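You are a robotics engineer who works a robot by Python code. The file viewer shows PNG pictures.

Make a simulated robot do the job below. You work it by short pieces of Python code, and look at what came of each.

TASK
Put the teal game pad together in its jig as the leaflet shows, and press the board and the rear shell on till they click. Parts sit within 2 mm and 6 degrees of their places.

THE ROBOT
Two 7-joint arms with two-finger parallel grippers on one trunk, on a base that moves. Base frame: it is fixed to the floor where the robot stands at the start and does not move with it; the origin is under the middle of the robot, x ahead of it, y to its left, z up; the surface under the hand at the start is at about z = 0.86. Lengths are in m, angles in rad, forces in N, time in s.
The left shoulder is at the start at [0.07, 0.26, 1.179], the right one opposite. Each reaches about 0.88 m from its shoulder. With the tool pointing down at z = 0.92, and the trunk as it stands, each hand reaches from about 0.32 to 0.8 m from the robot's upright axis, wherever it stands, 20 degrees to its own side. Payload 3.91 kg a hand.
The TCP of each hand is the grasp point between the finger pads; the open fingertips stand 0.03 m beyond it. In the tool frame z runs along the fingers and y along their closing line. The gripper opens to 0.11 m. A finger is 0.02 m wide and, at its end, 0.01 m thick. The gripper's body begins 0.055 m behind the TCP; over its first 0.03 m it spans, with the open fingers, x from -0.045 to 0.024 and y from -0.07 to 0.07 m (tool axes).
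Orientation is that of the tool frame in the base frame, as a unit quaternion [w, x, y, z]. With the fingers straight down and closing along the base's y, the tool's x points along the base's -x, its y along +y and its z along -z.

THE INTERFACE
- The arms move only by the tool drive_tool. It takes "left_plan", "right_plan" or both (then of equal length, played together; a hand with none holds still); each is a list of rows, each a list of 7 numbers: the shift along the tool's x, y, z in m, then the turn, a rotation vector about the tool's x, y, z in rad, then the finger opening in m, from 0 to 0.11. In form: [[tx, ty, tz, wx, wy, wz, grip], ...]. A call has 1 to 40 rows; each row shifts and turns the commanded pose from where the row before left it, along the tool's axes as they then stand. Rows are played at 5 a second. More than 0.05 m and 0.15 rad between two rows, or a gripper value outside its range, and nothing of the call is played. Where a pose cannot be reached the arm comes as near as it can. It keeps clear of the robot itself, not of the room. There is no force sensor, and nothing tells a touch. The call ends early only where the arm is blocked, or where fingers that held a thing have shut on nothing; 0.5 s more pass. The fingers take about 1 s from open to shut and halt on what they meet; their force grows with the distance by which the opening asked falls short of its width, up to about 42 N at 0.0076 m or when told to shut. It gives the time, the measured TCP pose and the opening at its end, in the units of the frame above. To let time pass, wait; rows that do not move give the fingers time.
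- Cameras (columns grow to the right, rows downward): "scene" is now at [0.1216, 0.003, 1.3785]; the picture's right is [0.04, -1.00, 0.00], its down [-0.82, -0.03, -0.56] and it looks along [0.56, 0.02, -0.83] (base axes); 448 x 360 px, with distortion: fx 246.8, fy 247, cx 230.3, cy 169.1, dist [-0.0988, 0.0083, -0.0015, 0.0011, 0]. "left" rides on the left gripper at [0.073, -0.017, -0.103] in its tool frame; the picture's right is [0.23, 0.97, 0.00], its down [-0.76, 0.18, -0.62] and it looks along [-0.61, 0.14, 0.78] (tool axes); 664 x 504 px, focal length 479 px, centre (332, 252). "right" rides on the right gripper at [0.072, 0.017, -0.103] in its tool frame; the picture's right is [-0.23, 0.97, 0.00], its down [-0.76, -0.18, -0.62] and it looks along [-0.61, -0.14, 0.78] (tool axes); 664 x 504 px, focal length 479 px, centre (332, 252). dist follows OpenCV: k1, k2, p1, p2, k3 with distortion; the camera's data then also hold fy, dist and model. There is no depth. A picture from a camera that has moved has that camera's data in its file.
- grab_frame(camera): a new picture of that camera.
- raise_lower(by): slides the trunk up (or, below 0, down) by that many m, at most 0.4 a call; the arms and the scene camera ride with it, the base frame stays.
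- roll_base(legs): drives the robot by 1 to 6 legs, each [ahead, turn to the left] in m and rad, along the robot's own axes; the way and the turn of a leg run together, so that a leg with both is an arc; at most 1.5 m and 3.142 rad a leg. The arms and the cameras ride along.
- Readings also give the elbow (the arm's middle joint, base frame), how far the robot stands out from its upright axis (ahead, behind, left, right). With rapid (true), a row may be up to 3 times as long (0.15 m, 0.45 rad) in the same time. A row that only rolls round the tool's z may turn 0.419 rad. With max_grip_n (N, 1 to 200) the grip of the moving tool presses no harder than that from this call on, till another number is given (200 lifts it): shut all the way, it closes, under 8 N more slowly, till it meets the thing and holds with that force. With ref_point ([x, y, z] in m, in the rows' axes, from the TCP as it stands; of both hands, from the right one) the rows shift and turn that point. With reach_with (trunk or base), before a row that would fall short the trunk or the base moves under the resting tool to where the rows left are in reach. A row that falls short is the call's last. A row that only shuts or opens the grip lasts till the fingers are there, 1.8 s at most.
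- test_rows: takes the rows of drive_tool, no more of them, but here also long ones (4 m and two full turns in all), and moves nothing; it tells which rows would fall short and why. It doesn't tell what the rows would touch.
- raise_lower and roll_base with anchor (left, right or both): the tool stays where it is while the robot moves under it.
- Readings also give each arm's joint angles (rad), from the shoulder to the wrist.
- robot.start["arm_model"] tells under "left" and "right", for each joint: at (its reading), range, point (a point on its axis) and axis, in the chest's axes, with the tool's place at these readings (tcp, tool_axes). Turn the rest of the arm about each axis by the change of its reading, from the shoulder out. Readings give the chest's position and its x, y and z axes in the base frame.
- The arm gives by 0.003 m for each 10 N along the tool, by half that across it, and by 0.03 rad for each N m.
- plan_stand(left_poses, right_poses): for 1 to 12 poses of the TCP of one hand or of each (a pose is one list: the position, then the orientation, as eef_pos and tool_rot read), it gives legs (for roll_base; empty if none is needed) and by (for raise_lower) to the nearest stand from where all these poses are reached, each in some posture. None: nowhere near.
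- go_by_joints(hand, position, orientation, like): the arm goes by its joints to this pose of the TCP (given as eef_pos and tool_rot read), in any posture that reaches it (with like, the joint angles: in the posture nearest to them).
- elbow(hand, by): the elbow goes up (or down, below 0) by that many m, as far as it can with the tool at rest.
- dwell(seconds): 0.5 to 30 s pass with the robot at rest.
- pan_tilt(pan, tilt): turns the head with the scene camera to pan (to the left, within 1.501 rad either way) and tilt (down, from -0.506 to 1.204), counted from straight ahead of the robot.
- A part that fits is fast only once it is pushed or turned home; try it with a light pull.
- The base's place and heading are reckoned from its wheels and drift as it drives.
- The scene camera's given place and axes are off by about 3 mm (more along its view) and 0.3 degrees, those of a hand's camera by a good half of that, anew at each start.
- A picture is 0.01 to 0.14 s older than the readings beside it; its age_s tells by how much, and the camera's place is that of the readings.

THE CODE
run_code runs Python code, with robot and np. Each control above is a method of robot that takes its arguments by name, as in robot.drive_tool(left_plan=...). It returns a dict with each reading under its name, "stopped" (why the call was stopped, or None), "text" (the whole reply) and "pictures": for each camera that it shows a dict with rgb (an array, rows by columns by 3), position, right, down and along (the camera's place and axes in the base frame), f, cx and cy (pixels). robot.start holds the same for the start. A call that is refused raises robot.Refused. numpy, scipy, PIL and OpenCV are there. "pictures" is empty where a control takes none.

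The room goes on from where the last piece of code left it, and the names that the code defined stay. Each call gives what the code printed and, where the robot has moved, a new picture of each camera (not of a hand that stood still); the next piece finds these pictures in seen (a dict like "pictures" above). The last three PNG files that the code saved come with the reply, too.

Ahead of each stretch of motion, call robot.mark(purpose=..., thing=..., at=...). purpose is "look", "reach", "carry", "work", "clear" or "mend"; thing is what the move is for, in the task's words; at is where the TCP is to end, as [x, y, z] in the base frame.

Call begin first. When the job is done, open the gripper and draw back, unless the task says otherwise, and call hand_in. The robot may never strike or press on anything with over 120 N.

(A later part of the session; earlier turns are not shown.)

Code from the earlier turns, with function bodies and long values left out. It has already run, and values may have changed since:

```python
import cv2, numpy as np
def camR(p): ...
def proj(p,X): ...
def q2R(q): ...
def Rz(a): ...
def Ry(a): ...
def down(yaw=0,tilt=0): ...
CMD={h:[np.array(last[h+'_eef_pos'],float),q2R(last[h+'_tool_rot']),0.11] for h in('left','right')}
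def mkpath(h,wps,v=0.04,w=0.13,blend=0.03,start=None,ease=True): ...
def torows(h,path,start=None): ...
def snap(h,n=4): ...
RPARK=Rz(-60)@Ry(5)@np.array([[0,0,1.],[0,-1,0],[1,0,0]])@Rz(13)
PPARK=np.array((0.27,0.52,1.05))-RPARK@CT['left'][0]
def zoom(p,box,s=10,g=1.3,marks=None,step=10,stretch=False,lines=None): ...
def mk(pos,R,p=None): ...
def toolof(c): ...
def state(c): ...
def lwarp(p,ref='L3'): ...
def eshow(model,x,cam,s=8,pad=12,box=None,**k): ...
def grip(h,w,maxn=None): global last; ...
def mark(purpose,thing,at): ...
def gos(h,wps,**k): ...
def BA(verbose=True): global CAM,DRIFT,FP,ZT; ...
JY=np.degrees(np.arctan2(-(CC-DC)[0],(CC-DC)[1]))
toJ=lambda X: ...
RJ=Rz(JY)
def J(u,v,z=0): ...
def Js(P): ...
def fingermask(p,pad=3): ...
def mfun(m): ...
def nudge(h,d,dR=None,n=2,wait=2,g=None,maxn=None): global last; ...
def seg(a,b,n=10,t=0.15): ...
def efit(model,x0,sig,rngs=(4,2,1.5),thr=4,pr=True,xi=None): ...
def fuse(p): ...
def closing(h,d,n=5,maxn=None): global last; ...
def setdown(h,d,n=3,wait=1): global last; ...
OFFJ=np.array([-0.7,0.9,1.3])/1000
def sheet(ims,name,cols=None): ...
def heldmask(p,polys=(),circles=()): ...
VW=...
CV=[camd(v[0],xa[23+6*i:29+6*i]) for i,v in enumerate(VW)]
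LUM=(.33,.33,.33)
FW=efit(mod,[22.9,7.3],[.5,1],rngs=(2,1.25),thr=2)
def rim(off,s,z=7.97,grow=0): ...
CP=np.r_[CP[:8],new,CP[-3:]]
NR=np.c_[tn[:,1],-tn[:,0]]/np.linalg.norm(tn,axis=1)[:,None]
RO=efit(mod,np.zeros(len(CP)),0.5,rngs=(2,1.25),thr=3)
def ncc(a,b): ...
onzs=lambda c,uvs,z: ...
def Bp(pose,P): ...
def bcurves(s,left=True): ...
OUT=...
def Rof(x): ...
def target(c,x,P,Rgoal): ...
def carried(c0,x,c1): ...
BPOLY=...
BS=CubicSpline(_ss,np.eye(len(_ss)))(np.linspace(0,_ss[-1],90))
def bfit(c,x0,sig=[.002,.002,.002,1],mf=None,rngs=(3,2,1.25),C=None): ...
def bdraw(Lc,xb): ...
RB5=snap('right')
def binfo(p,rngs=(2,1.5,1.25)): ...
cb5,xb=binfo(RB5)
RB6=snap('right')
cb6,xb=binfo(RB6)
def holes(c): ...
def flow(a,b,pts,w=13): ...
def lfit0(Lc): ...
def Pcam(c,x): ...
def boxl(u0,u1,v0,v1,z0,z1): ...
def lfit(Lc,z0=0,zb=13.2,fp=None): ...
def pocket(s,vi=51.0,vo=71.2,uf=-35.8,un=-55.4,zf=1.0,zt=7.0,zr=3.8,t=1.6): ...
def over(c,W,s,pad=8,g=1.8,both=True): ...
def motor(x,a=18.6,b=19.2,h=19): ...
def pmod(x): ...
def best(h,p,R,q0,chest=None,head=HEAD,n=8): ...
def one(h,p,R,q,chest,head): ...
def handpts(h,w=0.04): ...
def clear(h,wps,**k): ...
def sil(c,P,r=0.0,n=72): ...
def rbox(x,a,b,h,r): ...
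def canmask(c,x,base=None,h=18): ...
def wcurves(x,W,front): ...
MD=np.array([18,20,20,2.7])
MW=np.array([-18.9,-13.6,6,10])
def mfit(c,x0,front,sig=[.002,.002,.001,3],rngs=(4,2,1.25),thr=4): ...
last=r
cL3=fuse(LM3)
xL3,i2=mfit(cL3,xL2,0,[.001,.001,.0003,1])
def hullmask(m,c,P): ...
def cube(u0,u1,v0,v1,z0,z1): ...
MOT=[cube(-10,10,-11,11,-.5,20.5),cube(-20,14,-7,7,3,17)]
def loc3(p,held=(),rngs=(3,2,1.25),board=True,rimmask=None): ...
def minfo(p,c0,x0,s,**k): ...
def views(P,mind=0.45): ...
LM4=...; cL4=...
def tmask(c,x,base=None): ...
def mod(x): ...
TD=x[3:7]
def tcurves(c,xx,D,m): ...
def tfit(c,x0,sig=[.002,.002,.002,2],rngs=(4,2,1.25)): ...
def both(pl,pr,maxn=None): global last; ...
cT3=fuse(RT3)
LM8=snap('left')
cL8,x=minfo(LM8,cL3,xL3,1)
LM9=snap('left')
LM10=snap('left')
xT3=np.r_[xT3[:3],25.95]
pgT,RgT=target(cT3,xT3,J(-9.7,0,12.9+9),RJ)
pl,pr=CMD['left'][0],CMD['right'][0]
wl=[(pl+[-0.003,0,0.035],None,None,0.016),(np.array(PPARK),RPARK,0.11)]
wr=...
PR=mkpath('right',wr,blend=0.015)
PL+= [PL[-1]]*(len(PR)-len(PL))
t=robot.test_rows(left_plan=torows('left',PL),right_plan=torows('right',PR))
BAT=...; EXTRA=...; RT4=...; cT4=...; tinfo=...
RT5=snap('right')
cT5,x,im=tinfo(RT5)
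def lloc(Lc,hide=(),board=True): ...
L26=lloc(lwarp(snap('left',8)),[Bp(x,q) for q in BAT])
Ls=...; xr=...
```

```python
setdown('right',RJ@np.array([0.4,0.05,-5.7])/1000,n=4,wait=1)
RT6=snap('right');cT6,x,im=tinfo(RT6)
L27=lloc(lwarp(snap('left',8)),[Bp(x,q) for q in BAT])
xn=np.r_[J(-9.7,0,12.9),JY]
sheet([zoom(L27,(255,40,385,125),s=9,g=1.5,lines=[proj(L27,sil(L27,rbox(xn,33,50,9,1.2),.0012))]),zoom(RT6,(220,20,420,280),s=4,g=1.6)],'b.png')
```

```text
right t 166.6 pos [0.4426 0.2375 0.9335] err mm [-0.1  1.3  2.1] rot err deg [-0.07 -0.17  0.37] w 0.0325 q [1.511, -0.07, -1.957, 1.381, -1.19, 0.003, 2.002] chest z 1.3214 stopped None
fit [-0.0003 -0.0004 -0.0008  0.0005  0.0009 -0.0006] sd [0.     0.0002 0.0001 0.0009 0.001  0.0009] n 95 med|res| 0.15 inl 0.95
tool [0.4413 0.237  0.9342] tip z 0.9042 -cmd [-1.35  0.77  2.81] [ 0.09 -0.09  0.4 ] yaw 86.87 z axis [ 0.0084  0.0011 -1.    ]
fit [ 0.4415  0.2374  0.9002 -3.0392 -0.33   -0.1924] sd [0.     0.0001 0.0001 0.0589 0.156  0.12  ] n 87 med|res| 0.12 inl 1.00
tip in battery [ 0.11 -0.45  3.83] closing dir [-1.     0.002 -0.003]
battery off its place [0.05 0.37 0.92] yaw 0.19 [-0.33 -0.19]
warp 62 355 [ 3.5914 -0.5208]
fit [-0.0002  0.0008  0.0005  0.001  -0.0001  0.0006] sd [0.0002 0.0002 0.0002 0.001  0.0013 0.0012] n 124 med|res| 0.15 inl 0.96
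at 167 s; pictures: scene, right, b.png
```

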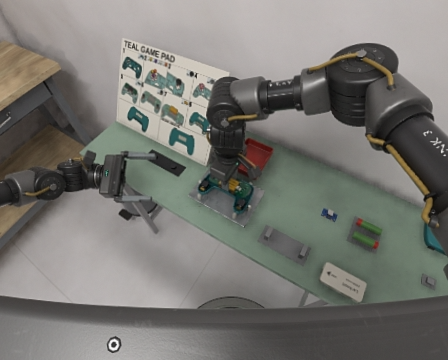

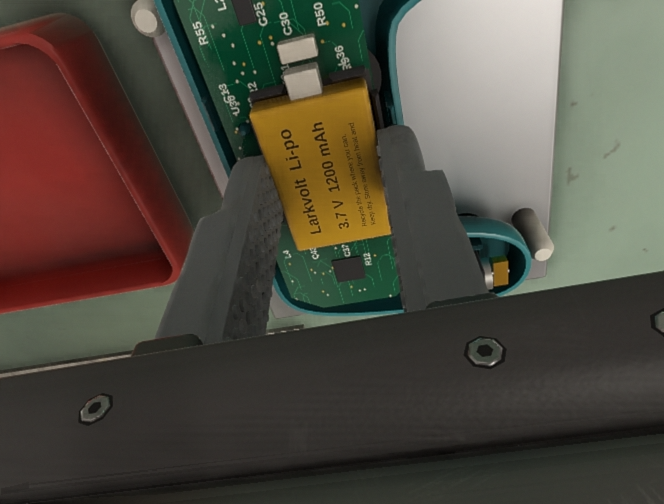

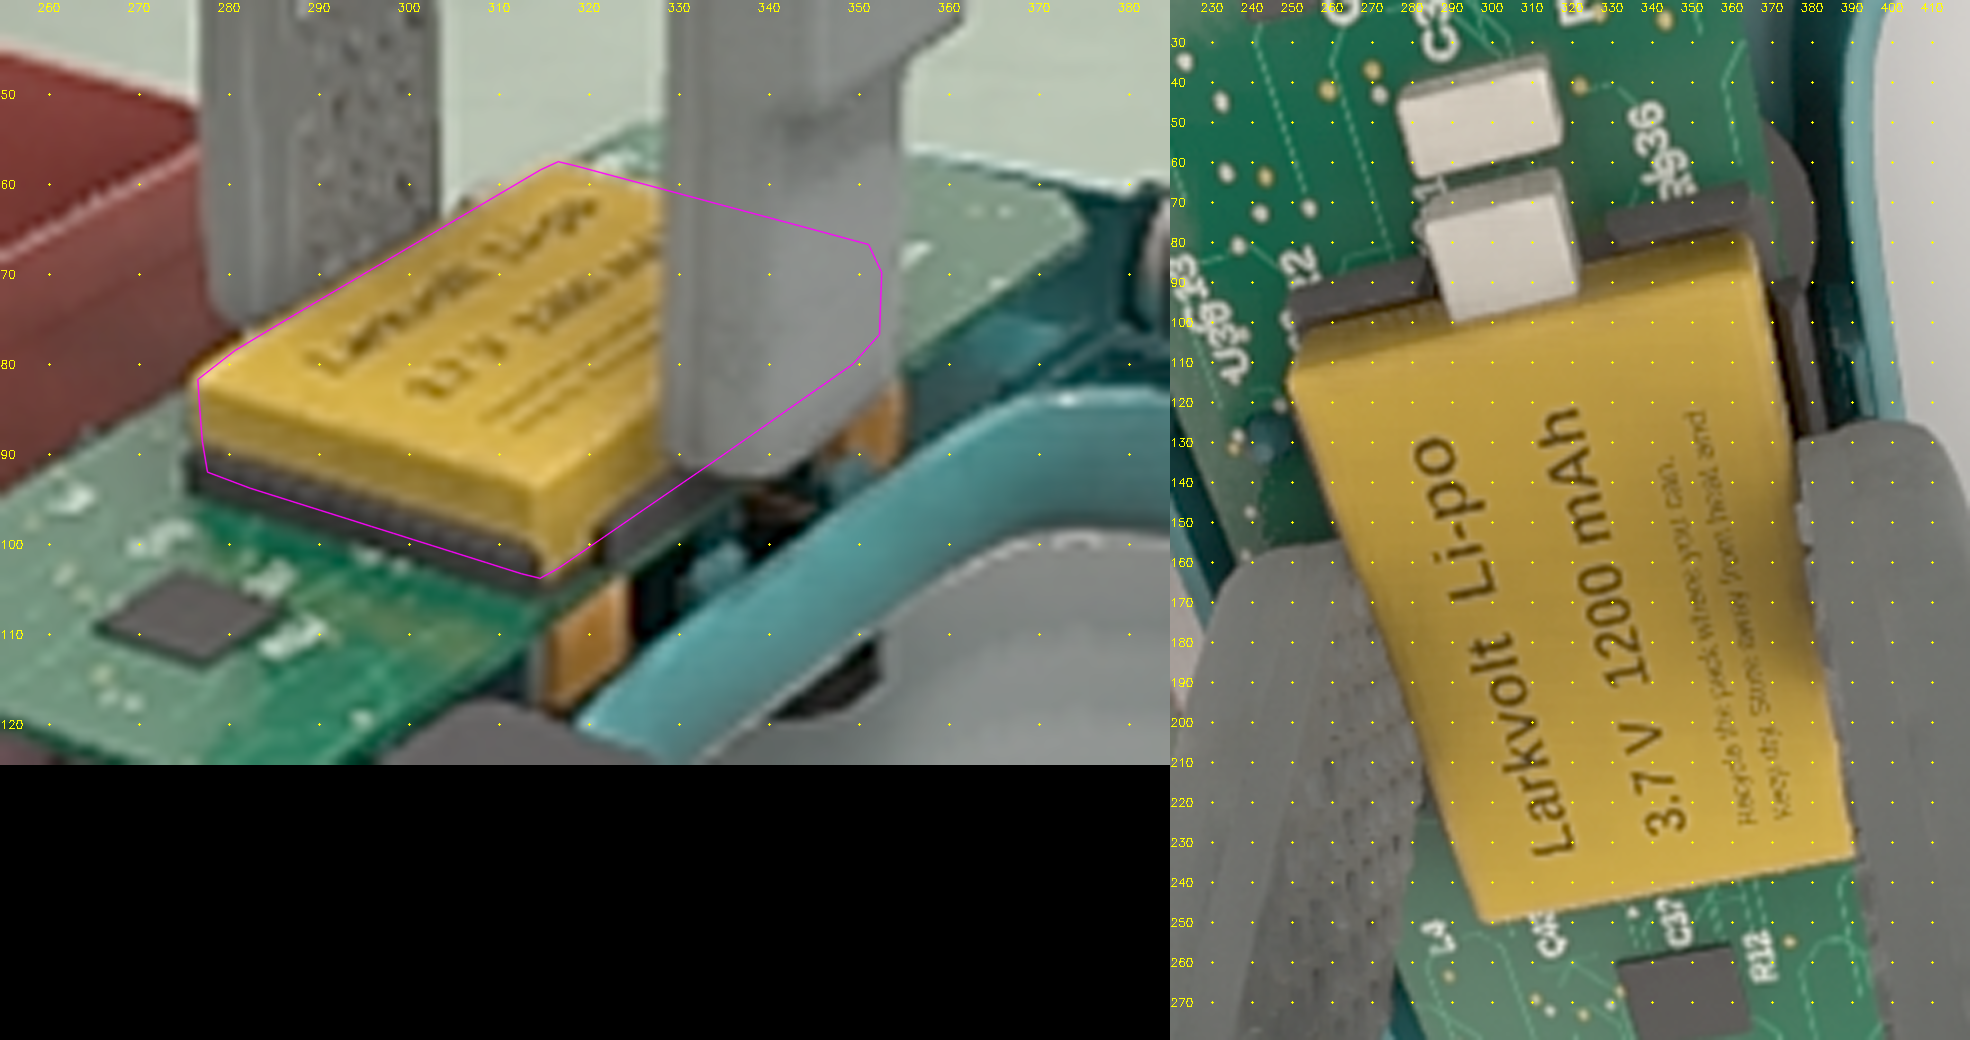

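```python
mark('clear','battery',[float(v) for v in CMD['right'][0]+[0,0,0.03]])
nudge('right',(0,0,-0.0003),n=1,wait=2,g=0.042)
RT7=snap('right');print(flow(RT6,RT7,[(284,74),(315,68),(297,248),(277,46),(315,35),(345,272)],9))
p=CMD['right'][0]
wr=[(p+[0,0,0.032],None,None,0.016),((0.52,-0.12,0.962),down(-273),0.08),((0.554,-0.416,0.955),down(-273),0.08)]
clear('right',wr,blend=0.015)
mark('reach','rear shell',[0.554,-0.416,0.896])
gos('right',wr,blend=0.015)
RS1=snap('right');cS1=fuse(RS1);state(cS1)
EXTRA=[Js(q+[-46,s*61,0]) for q in MOT for s in(1,-1)]+[Js(q+[-9.7,0,12.9]) for q in BAT]
L28r=snap('left',12);L28=lloc(lwarp(L28r))
sheet([zoom(L28,(215,30,455,180),s=8,g=1.5,lines=[proj(L28,sil(L28,rbox(xn,33,50,9,1.2),.0012))])],'b.png')
sheet([zoom(RS1,(60,0,560,330),s=3,g=1.6,step=20)],'a.png')
```

```text
right t 167.6 pos [0.4415 0.2378 0.932 ] err mm [-1.2  1.6  0.9] rot err deg [-0.07 -0.17 -0.04] w 0.0424 q [1.508, -0.066, -1.955, 1.381, -1.19, 0.0, 2.009] chest z 1.3214 stopped None
[[1.67, 2.76], [1.98, 3.06], [2.06, 2.63], [0.83, 4.09], [0.99, 4.09], [2.73, 3.22]]
right 20 rows; least gap to wall, leaflet, table [0.032 0.063 0.049]
every row is in reach
right t 172.2 pos [ 0.5553 -0.416   0.9568] err mm [1.3 0.  1.8] rot err deg [0.25 0.07 0.32] w 0.0804 q [1.679, 1.627, -2.035, 1.778, -1.222, -0.073, 0.672] chest z 1.3186 stopped None
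tool [ 0.5551 -0.4155  0.958 ] tip z 0.9280 -cmd [1.09 0.54 3.03] [0.3  0.04 0.42] yaw 87.42 z axis [-0.0008  0.0052 -1.    ]
warp 72 355 [ 3.7915 -0.9559]
fit [-0.0004  0.001   0.0006  0.0004  0.001  -0.0014] sd [0.0002 0.0002 0.0001 0.0008 0.0011 0.0011] n 136 med|res| 0.13 inl 0.97
at 172 s; pictures: scene, right, b.png, a.png
```

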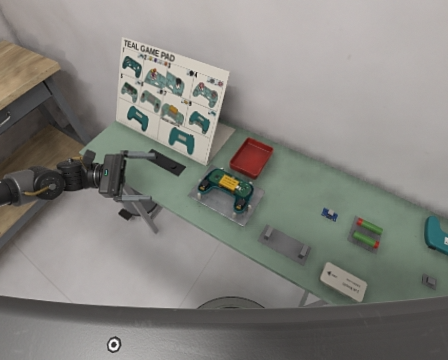

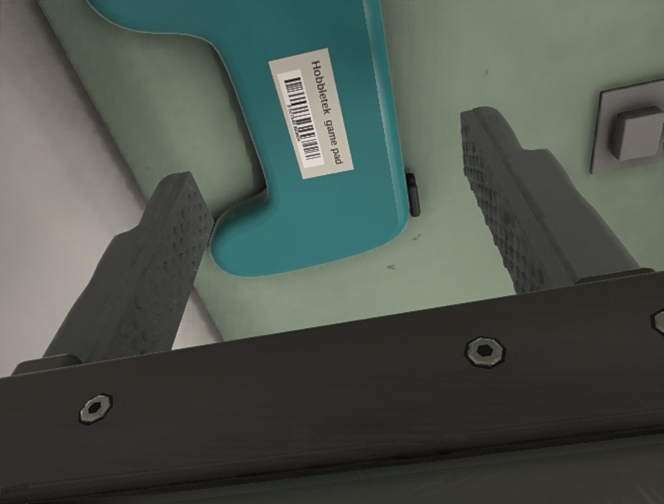

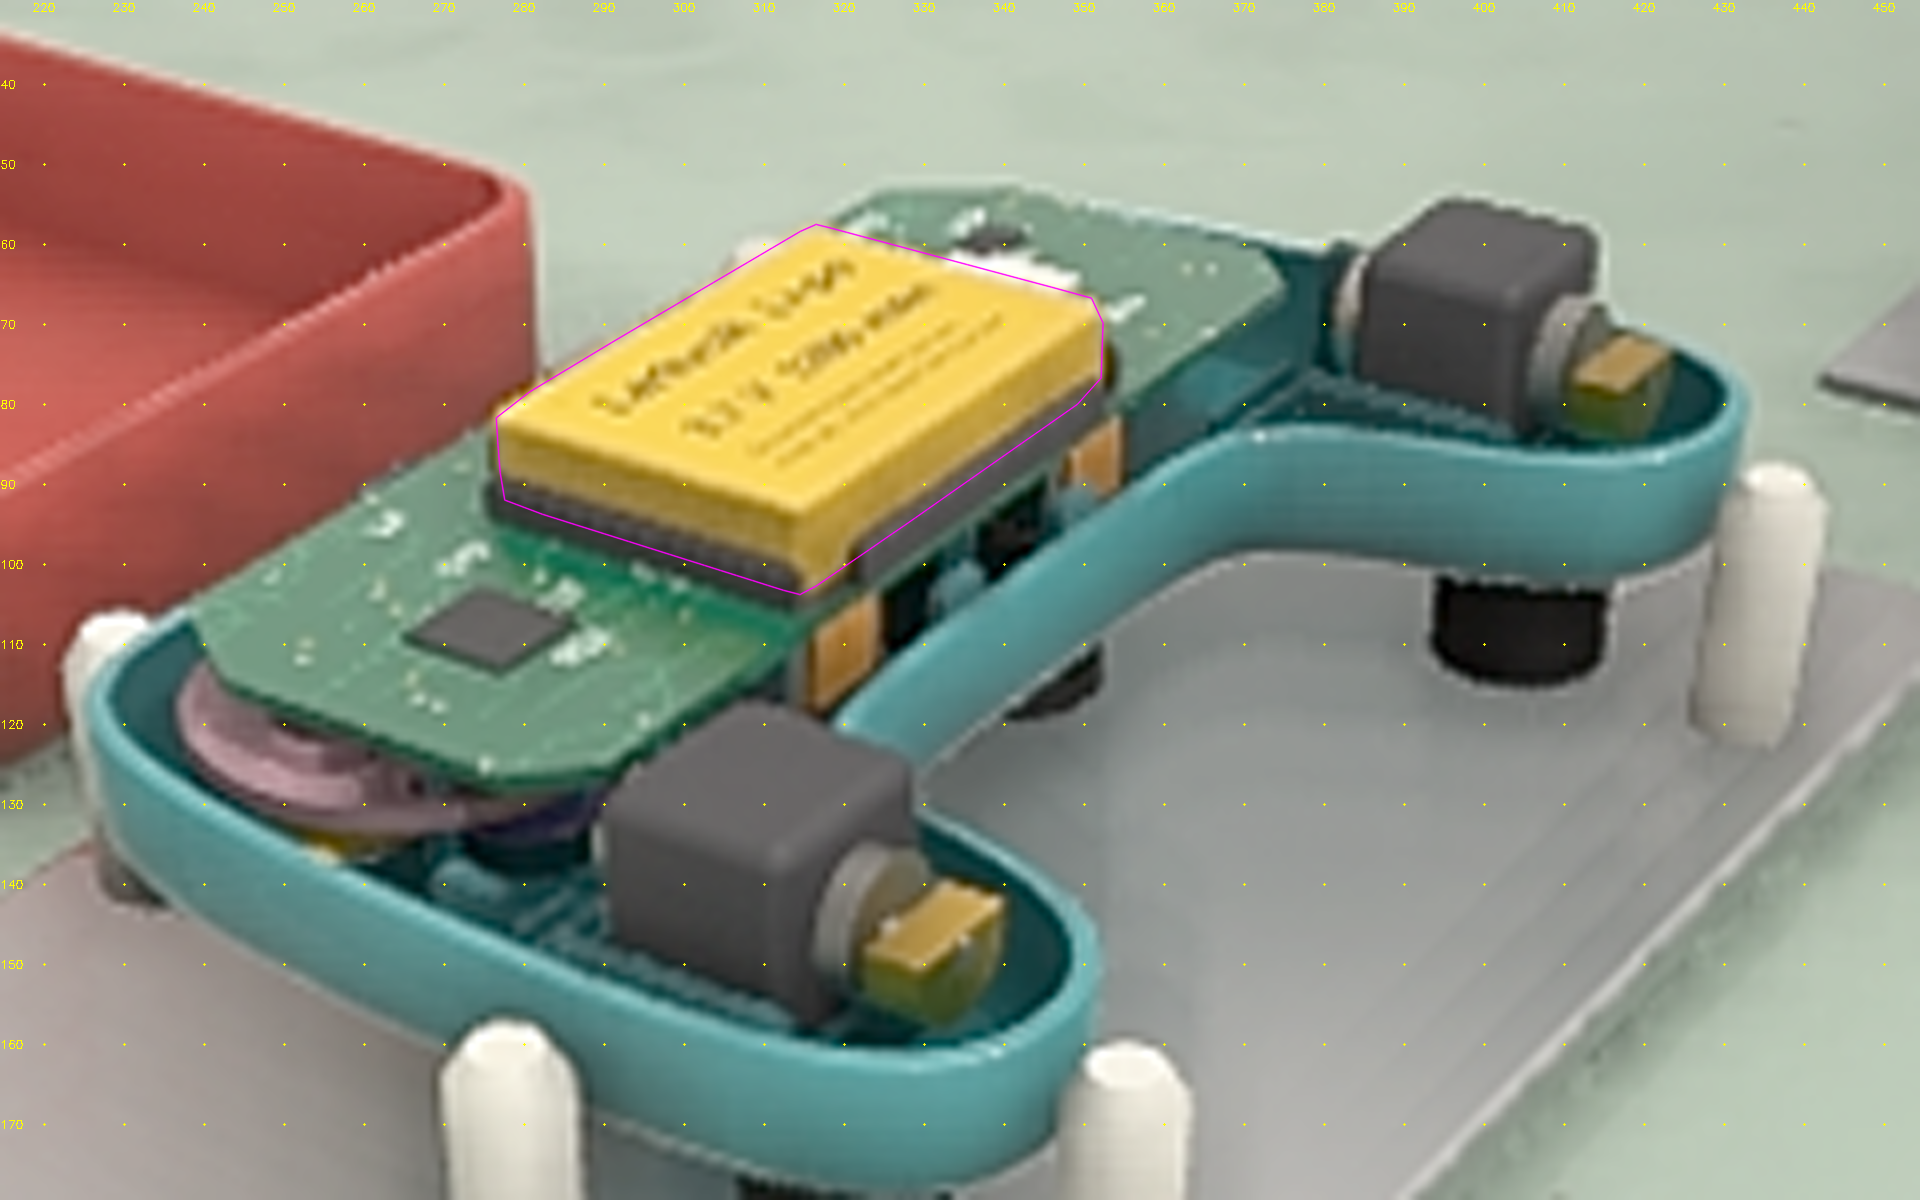

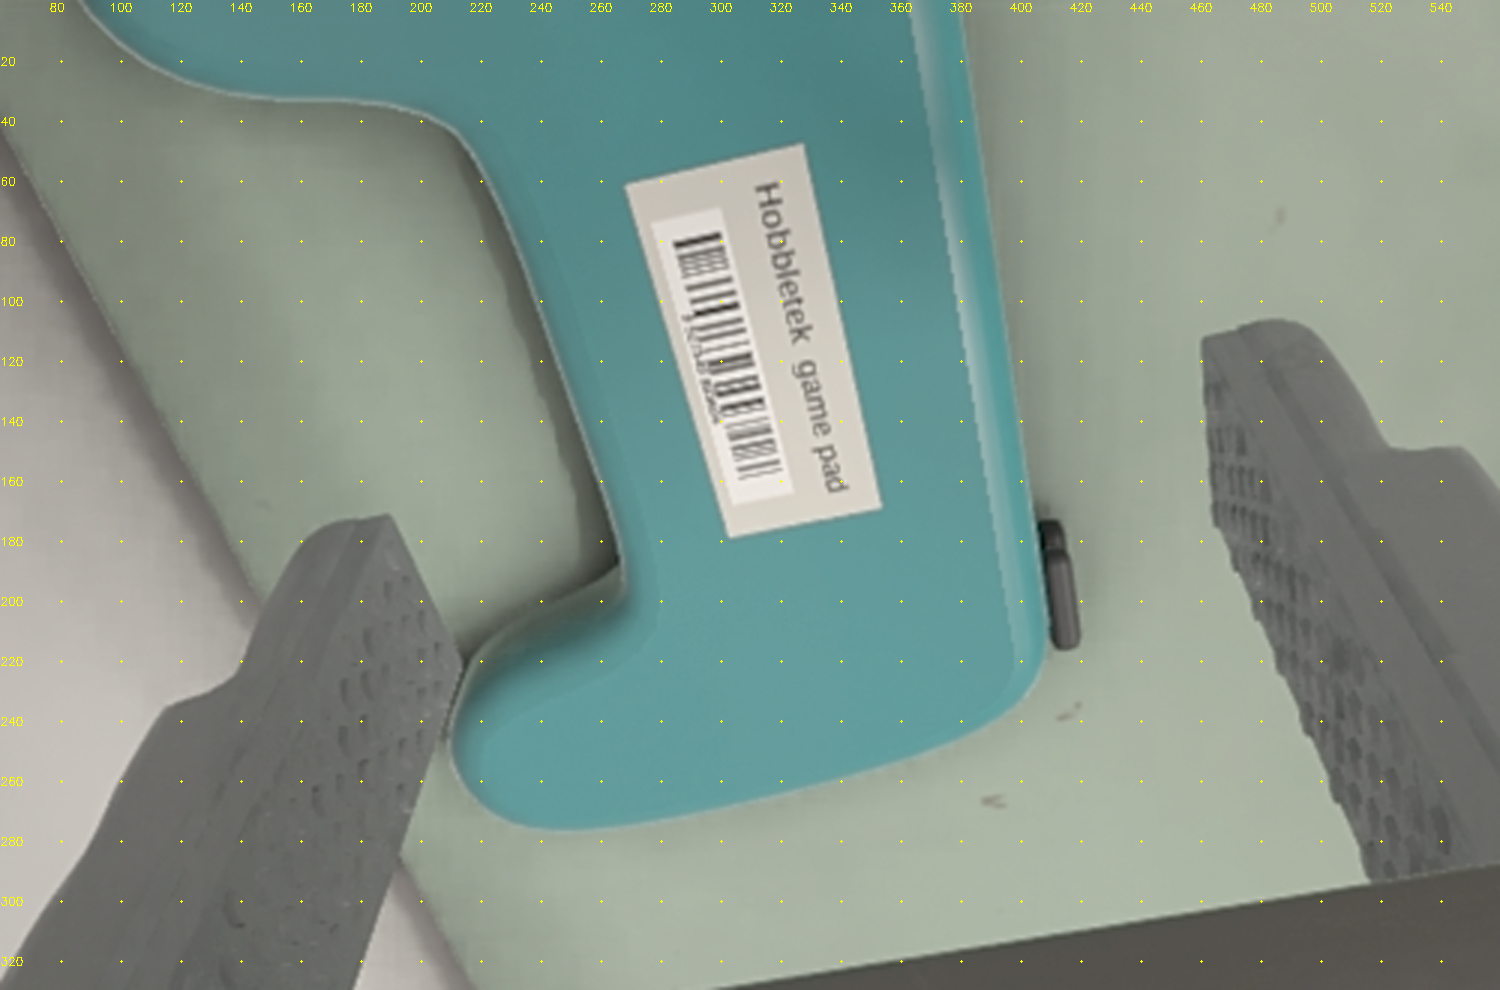

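```python
def outline(t):
    P=BS@(CP+NR*(np.array(RO)+t)[:,None])
    a=np.c_[np.full(14,P[0,0]),np.linspace(0,P[0,1],15)[:-1]];b=np.c_[np.full(5,P[-1,0]),np.linspace(P[-1,1],0,6)[1:]]
    Hf=np.r_[a,P,b];F=np.r_[Hf,(Hf*[1,-1])[::-1][1:-1]]
    tg=np.roll(F,-1,0)-np.roll(F,1,0);tg/=np.linalg.norm(tg,axis=1)[:,None];return F,np.c_[tg[:,1],-tg[:,0]]
F,N_=outline(1.8);print(F[[0,14,30,60,100,108]],N_[[0,108]],FW)
# wall thickness from the front shell's rim, where its outer edge is a silhouette
def outer_sel(c):
    F,N_=outline(1.8);cj=toJ(c['position']);return ((cj[:2]-F)*N_).sum(1)<-3
def mod(x):
    F,N_=outline(x[0]);C=[]
    for c,hm in((cb6,heldmask(RB6,[BPOLY])),(cb5,heldmask(RB5,[BPOLY])),(cL4,heldmask(LM4,circles=[(325,180,50),(640,230,35)])),(cT4,heldmask(RT4)),(CV[2],VW[2][1]),(CV[4],VW[4][1])):
        sel=outer_sel(c);C.append((c,Js(np.c_[F,np.full(len(F),7.97)]),dict(mask=(lambda uv,sel=sel,hm=hm:sel&hm(uv)))))
    return C
TW=efit(mod,[1.8],[.5],rngs=(1.5,1.25,1),thr=6)[0]
def ssil(c,x,H,a,b,t=None):
    F,N_=outline(TW if t is None else t);cj=(c['position']-x[:3])@Rof(x)*1000
    dn=((cj[:2]-F)*N_).sum(1);dz=cj[2]-(H-b/2)
    # outward image normal in the (n,z) plane
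    mn,mz=dz+0*dn,-dn;den=np.hypot(a*mn,b*mz)
    o=np.where(mz>0,-a+a*a*mn/den,0);z=np.where(mz>0,H-b+b*b*mz/den,0)
    return Bp(x,np.c_[F+N_*o[:,None],z])
LAB=onzs(cS1,[(268,61),(327.5,47.3),(353.3,168.5),(302.5,179)],0.878);print(LAB,np.linalg.norm(LAB-np.roll(LAB,-1,0),axis=1))
def labc(x,Lb,H): 
    u0,u1,v0,v1=Lb;P=[(u0,v0,H),(u1,v0,H),(u1,v1,H),(u0,v1,H),(u0,v0,H)];return [Bp(x,seg(P[i],P[i+1],14,0.06)) for i in range(4)]
xS=np.r_[LAB.mean(0)[:2]-[0.007,0],0.86,177]
mS=heldmask(RS1,[[(400,165),(425,165),(425,222),(402,222)]])
def mod(x):
    xx=np.r_[x[0],x[1],0.86,x[2]];return [(cS1,ssil(cS1,xx,*x[3:6]),dict(mask=mS,chan=(1,0,-1)))]
x=efit(mod,[xS[0],xS[1],177,18,6,6],[.003,.003,3,3,2,2],rngs=(12,6,3,2,1.25),thr=3)
xS=np.r_[x[0],x[1],0.86,x[2]];SDM=x[3:6]
print(((onzs(cS1,[(268,61),(327.5,47.3),(353.3,168.5),(302.5,179)],0.86+SDM[0]/1000)-xS[:3])@Rof(xS)*1000).round(2))
sheet([eshow(mod,x,cS1,box=(60,0,460,300),s=4,g=1.6)],'a.png')
```

```text
[[ 24.7165   0.    ]
 [ 24.7165  46.0142]
 [  5.9557  72.3665]
 [-57.911   77.119 ]
 [-34.9001  21.3198]
 [-34.6958   0.    ]] [[ 1. -0.]
 [-1. -0.]] [22.8948  7.9749]
fit [1.9626] sd [0.0129] n 274 med|res| 0.28 inl 0.94
[[ 0.5712 -0.438   0.878 ]
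 [ 0.5489 -0.4367  0.878 ]
 [ 0.552  -0.3866  0.878 ]
 [ 0.5742 -0.3876  0.878 ]] [0.0223 0.0502 0.0223 0.0505]
fit [  0.5544  -0.4119 176.7637  18.3526   5.2487   7.4679] sd [0.     0.0001 0.0623 0.8554 1.6046 0.7563] n 124 med|res| 0.11 inl 0.98
[[-18.13  25.16  18.35]
 [  4.12  25.12  18.35]
 [  3.91 -25.    18.35]
 [-18.34 -25.25  18.35]]
at 172 s; pictures: a.png
```

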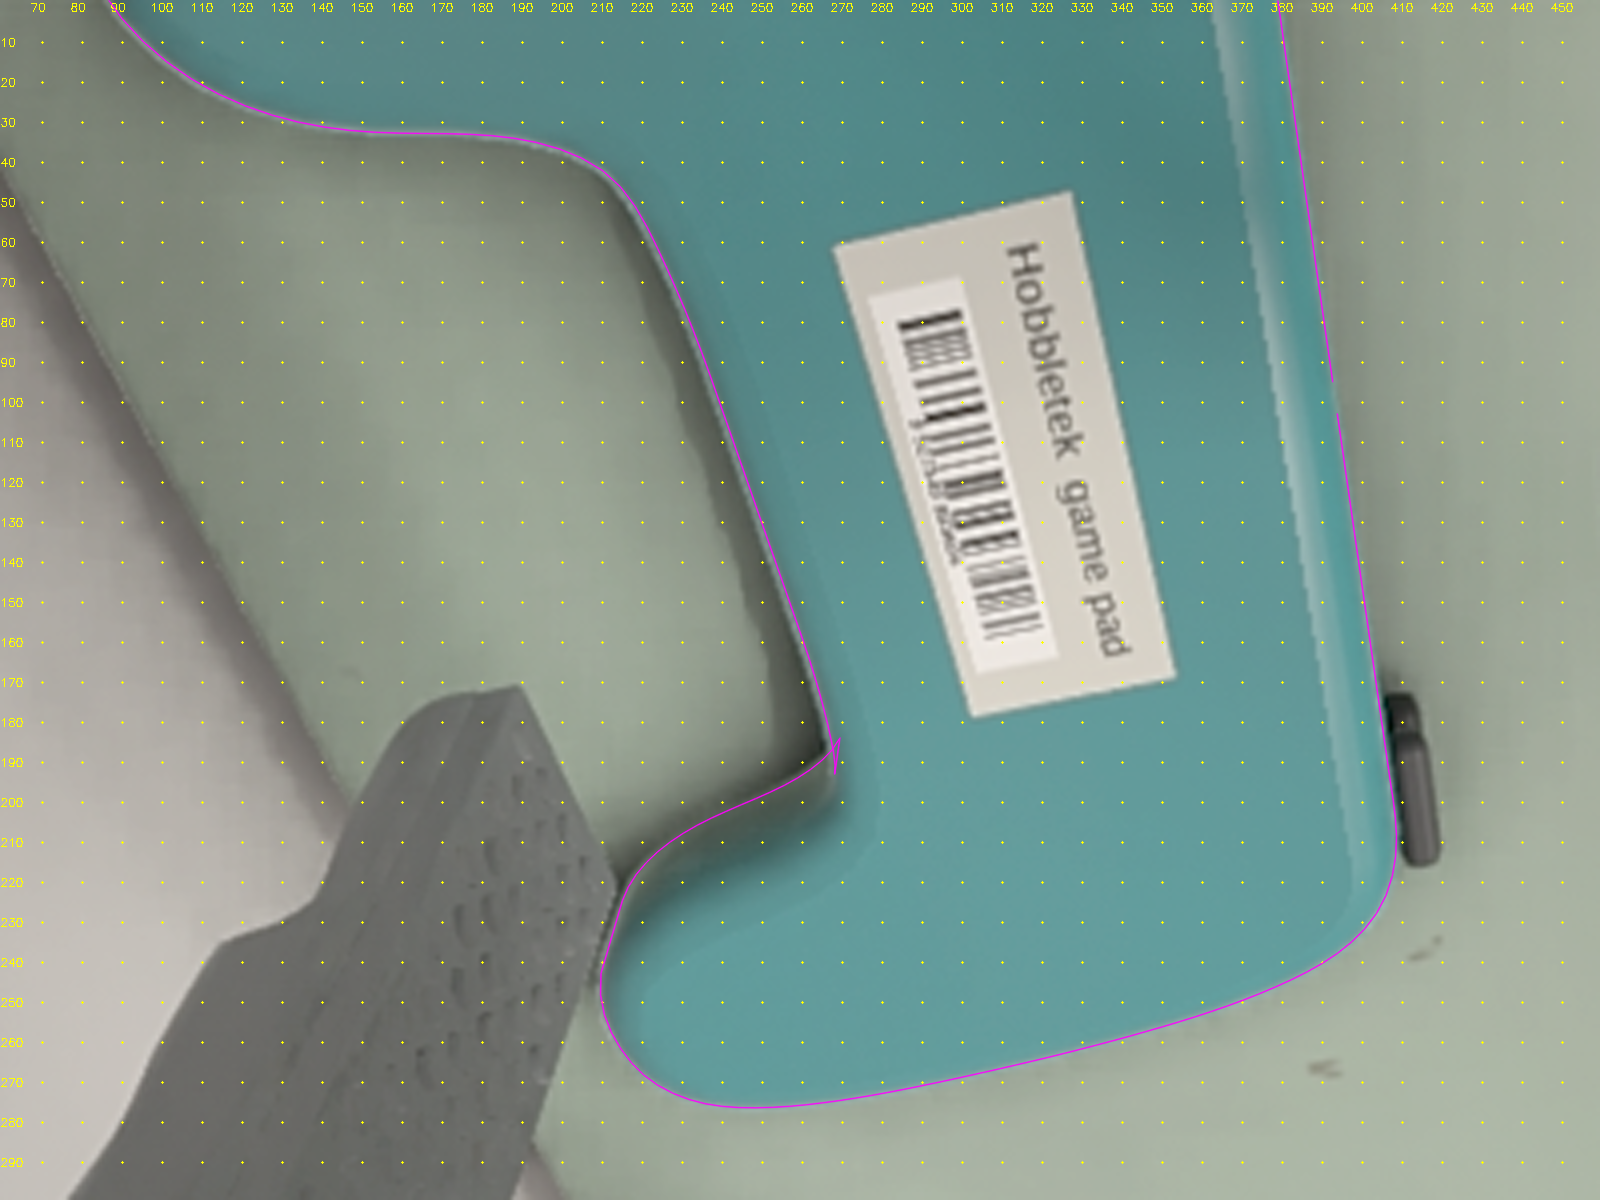

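```python
LB=[-18.1,3.95,-25,25]
def sfit(c,x0,sig=[.002,.002,.002,2],rngs=(4,2,1.25),usesil=True):
    m=fingermask(c)
    for s in(1,-1): hullmask(m,c,Bp(x0,cube(24,31,s*38,s*63,0,15)))
    m=mfun(m)
    def mod(x): return ([(c,ssil(c,x,*SDM),dict(mask=m,chan=(1,0,-1)))] if usesil else [])+[(c,e,dict(mask=m)) for e in labc(x,LB,SDM[0])]
    x=efit(mod,x0,sig,rngs=rngs,thr=3);pt,Rt=toolof(c)
    print('tip in shell',((pt+Rt@[0,0,FP[2]]-x[:3])@Rof(x)*1000).round(2),'closing dir',(Rt[:,1]@Rof(x)).round(3))
    return x,eshow(mod,x,c,box=(0,0,520,380),s=3,g=1.6)
pS=Bp(xS,[(-5,0,3.2)])[0]+[0,0,FP[2]]
wr=[(pS-[0.0005,0.0002,0.0015],down(176.65-450-0.25),0.072,0.016)];clear('right',wr)
gos('right',wr)
RS2=snap('right');cS2=fuse(RS2);state(cS2)
xS2,im=sfit(cS2,xS);sheet([im],'a.png')
```

```text
right 5 rows; least gap to wall, leaflet, table [0.027 0.698 0.002]
every row is in reach
right t 173.6 pos [ 0.5596 -0.4114  0.8908] err mm [ 0.7  1.  -1.1] rot err deg [-0.32  0.17  0.44] w 0.0719 q [1.508, 1.508, -2.152, 1.681, -0.935, -0.073, 0.691] chest z 1.3187 stopped None
tool [ 0.5597 -0.4114  0.8922] tip z 0.8622 -cmd [0.73 1.06 0.25] [-0.15  0.06  0.41] yaw 86.81 z axis [-0.0011 -0.0027 -1.    ]
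fit [  0.5543  -0.4125   0.8614 176.5545] sd [0.     0.     0.0001 0.0272] n 116 med|res| 0.17 inl 0.94
tip in shell [-5.21 -1.34  0.53] closing dir [1.    0.004 0.001]
at 174 s; pictures: scene, right, a.png
```

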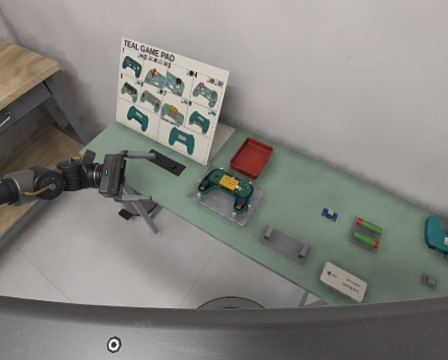

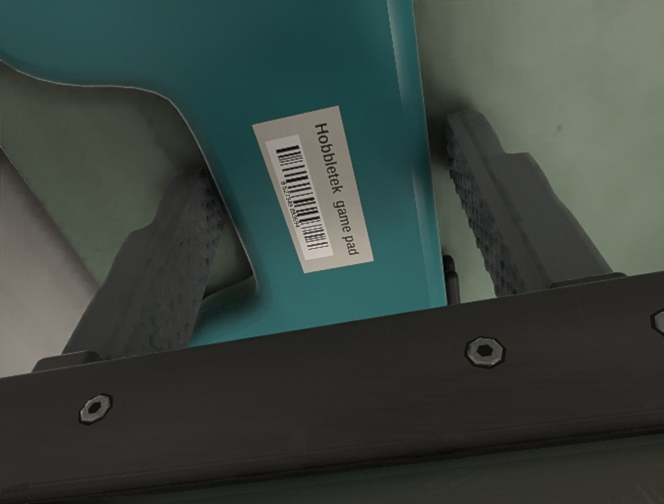

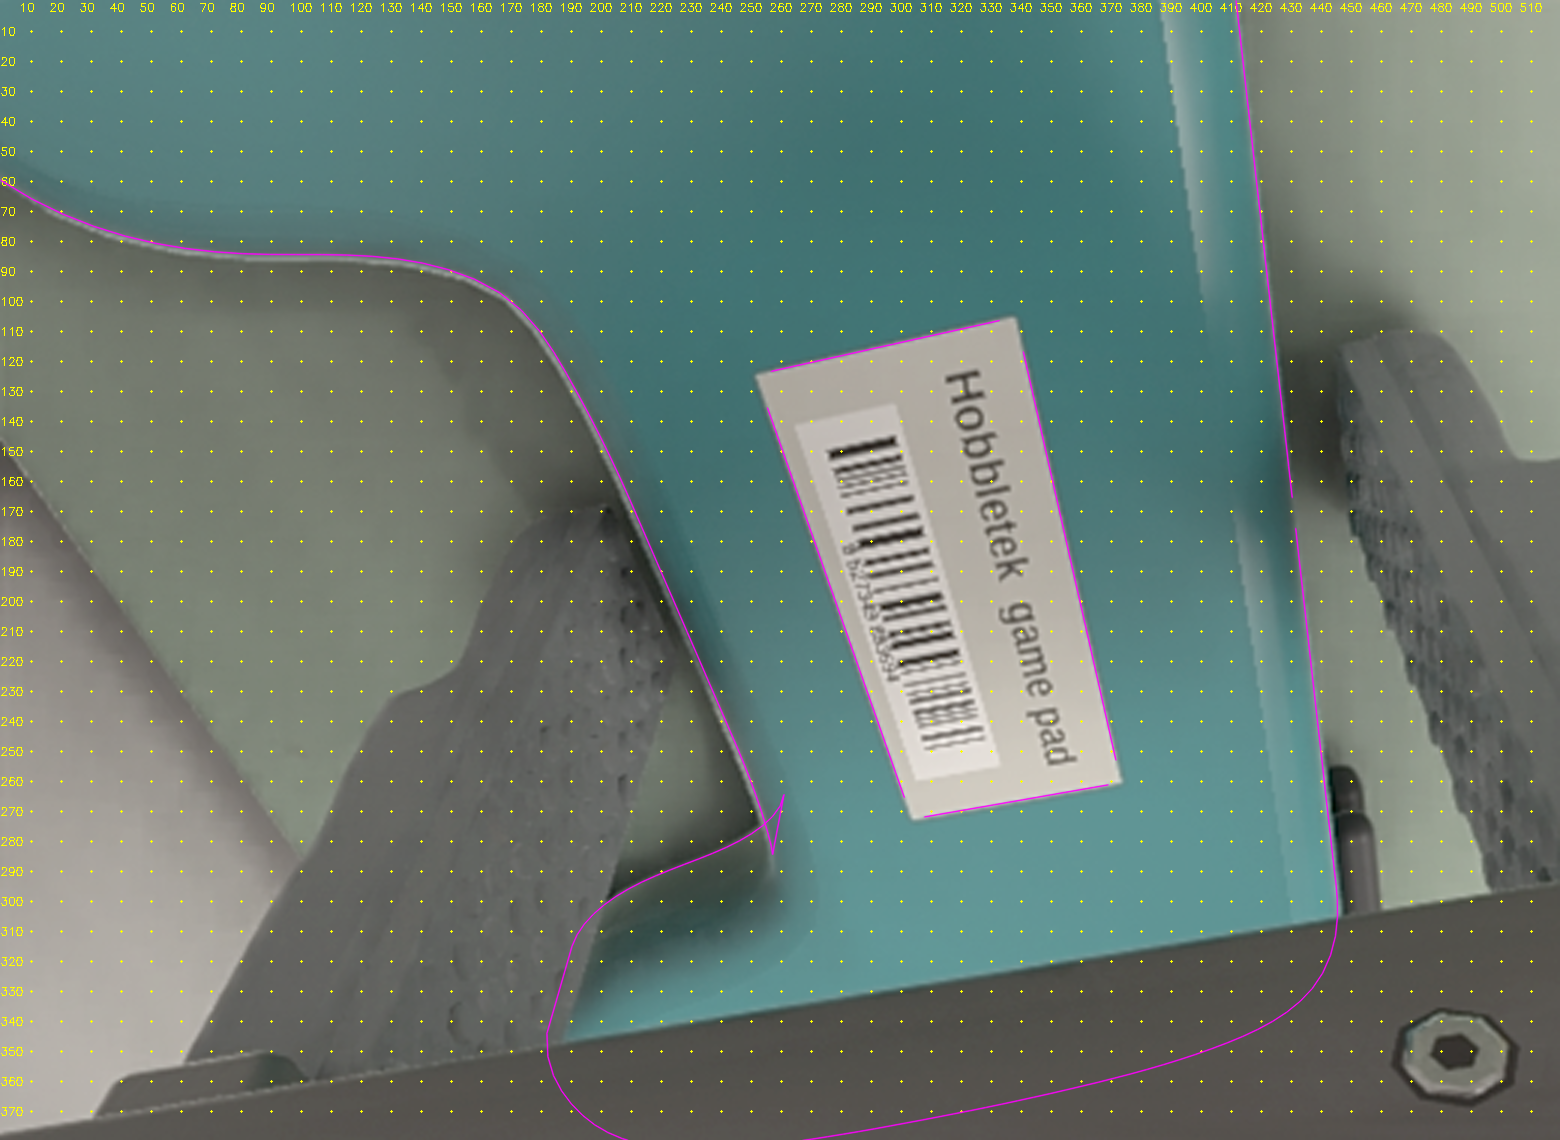

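```python
closing('right',(-0.0001,-0.0006,0.0014),n=6,maxn=200)
RS3=snap('right',8);cS3=fuse(RS3);state(cS3)
xS3,im=sfit(cS3,xS2)
# joint shape fit over the three views
VS=[cS1,cS2,cS3];X0=[xS,xS2,xS3]
def smask(c,x0):
    m=fingermask(c)
    for s in(1,-1): hullmask(m,c,Bp(x0,cube(24,31,s*38,s*63,0,15)))
    return mfun(m)
MS=[smask(c,x_) for c,x_ in zip(VS,X0)]
def mod(x):
    H,a,b,u0,u1,lv=x[12:18];C=[]
    for i,c in enumerate(VS):
        xx=x[4*i:4*i+4];C+=[(c,ssil(c,xx,H,a,b),dict(mask=MS[i]))]+[(c,e,dict(mask=MS[i])) for e in labc(xx,[u0,u1,-lv,lv],H)]
    return C
x0=np.r_[xS,xS2-[0,0,.001,0],xS3-[0,0,.001,0],19.4,6,7,-18.1,3.95,25]
x=efit(mod,x0,[.001,.001,.0008,1]*3+[1.5,1.5,1.5,.3,.3,.3],rngs=(3,2,1.25),thr=3)
SDM=x[12:15];LB=[x[15],x[16],-x[17],x[17]];xS3=x[8:12]
pt,Rt=toolof(cS3);print('tip in shell',((pt+Rt@[0,0,FP[2]]-xS3[:3])@Rof(xS3)*1000).round(2))
sheet([eshow(mod,x,cS3,box=(0,0,520,380),s=3,g=1.6)],'a.png')
sheet([eshow(mod,x,cS1,box=(190,160,430,290),s=6,g=1.8)],'b.png')
```

```text
right t 174.8 pos [ 0.5606 -0.413   0.8941] err mm [1.8 0.  0.8] rot err deg [-0.07  0.25  0.04] w 0.0589 q [1.51, 1.513, -2.145, 1.677, -0.942, -0.065, 0.691] chest z 1.3186 stopped None
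tool [ 0.5603 -0.4132  0.894 ] tip z 0.8640 -cmd [ 1.49 -0.19  0.69] [-0.07  0.13 -0.03] yaw 86.37 z axis [-0.0022 -0.0013 -1.    ]
fit [  0.555   -0.4132   0.8616 176.6102] sd [0.     0.     0.0001 0.0327] n 101 med|res| 0.11 inl 0.94
tip in shell [-5.25 -0.31  2.24] closing dir [ 1.    -0.004  0.002]
fit [  0.5548  -0.4119   0.8594 176.6907   0.5547  -0.4123   0.8606 176.5994   0.5554  -0.413    0.8606 176.6009  18.8436  10.1494   5.2464 -17.8529
   4.3336  25.136 ] sd [0.     0.0001 0.0001 0.0322 0.     0.0001 0.0001 0.0328 0.     0.0001 0.0001 0.0345 0.0912 0.9687 0.099  0.0258 0.0229 0.0193] n 413 med|res| 0.09 inl 0.95
tip in shell [-4.85 -0.02  3.17]
at 175 s; pictures: scene, right, a.png, b.png
```

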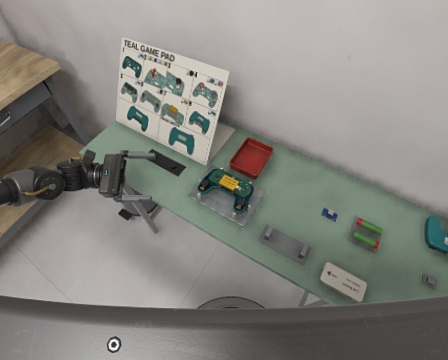

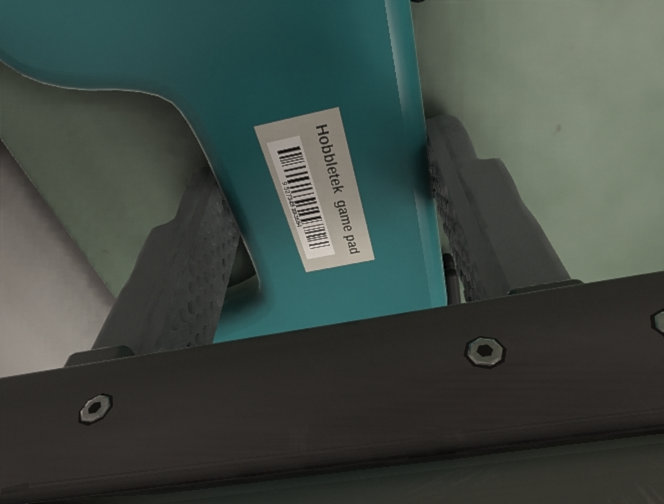

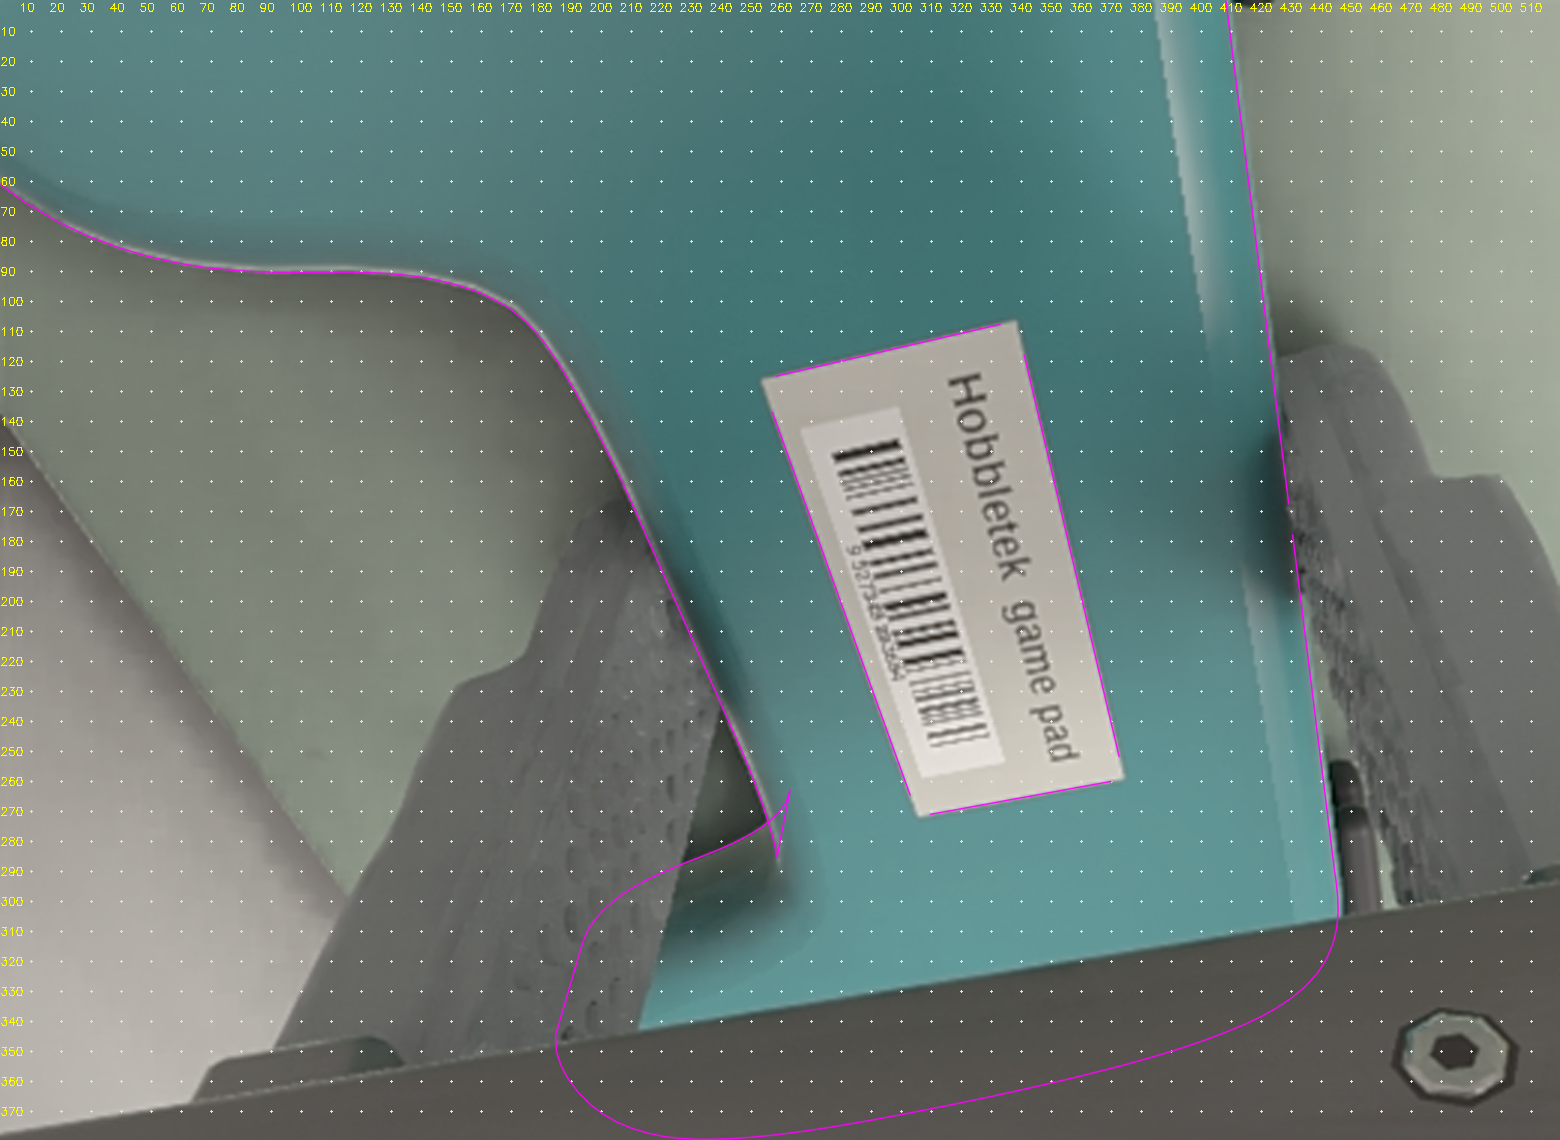

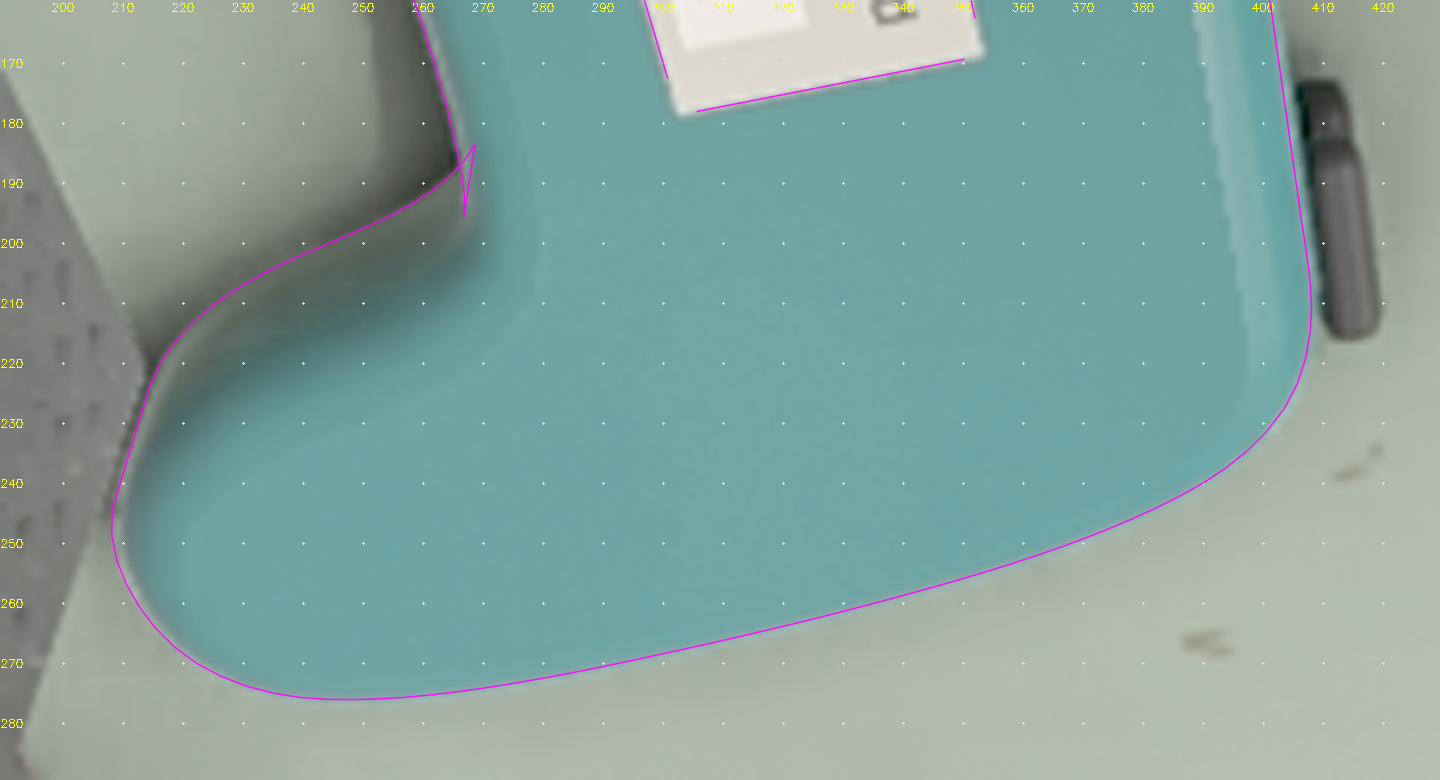

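```python
SDM=np.array([19.0,7,6]);LB=[-18.05,4.05,-25.1,25.1]
xS3,im=sfit(cS3,xS3,[.0005,.0005,.0005,.3],usesil=False)
pgS,RgS=target(cS3,xS3,J(0,0,24.5),RJ)
p=CMD['right'][0]
wr=[(p+[-0.006,0,0.06],None,None,0.02),((0.505,-0.30,0.96),down(-245),None),((0.485,-0.08,0.962),down(-175),None),((0.46,0.12,0.963),down(-112),None),((pgS[0]-OFFJ[0],pgS[1]-OFFJ[1],0.96),RgS,None,0.03),(pgS-OFFJ,RgS,None,0.009)]
clear('right',wr,blend=0.015)
F,_=outline(TW);pt,Rt=toolof(cS3);Q=(Bp(xS3,np.c_[F,0*F[:,0]])-pt)@Rt
print('shell to wall',min((0.674+0.042*(p_+Q@R_.T)[:,1]-(p_+Q@R_.T)[:,0]).min() for p_,R_,g_ in mkpath('right',wr,blend=0.015)))
mark('carry','rear shell',[float(v) for v in pgS-[0,0,0.0165]])
gos('right',wr,blend=0.015)
RS4=snap('right',8);cS4=fuse(RS4);state(cS4)
x=carried(cS3,xS3,cS4);print(toJ(x[:3]),x[3]-JY,x[4:])
x,im=sfit(cS4,x,[.0005,.0005,.0005,.3,.5,.5],usesil=False)
L29r=snap('left',12);L29=lwarp(L29r)
sheet([im],'a.png');sheet([zoom(L29,(215,0,455,190),s=8,g=1.5)],'b.png')
```

```text
fit [  0.5551  -0.4131   0.8607 176.6414] sd [0.     0.     0.0001 0.0686] n 56 med|res| 0.07 inl 1.00
tip in shell [-5.13 -0.14  3.13] closing dir [ 1.    -0.005  0.002]
right 32 rows; least gap to wall, leaflet, table [0.028 0.056 0.013]
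shell to wall 0.028160851889282412
every row is in reach
right t 181.5 pos [0.4444 0.2362 0.9415] err mm [-2.2  0.5 -1.4] rot err deg [0.25 0.12 0.1 ] w 0.0589 q [1.557, -0.061, -1.984, 1.41, -1.155, 0.047, -1.108] chest z 1.3178 stopped None
tool [0.4445 0.2359 0.9413] tip z 0.9113 -cmd [-2.13  0.13 -1.59] [0.13 0.2  0.02] yaw -93.48 z axis [-0.0014  0.0036 -1.    ]
[-1.5091 -0.7804 21.5867] 0.021531093123790424 [0.2119 0.1217]
fit [ 0.4496  0.2359  0.908  -3.2565  0.379   0.2693] sd [0.0001 0.0001 0.0002 0.0685 0.2574 0.1425] n 56 med|res| 0.05 inl 1.00
tip in shell [-5.11 -0.24  3.04] closing dir [ 1.    -0.004  0.005]
warp 30 355 [ 3.91   -0.1785]
at 182 s; pictures: scene, right, a.png, b.png
```

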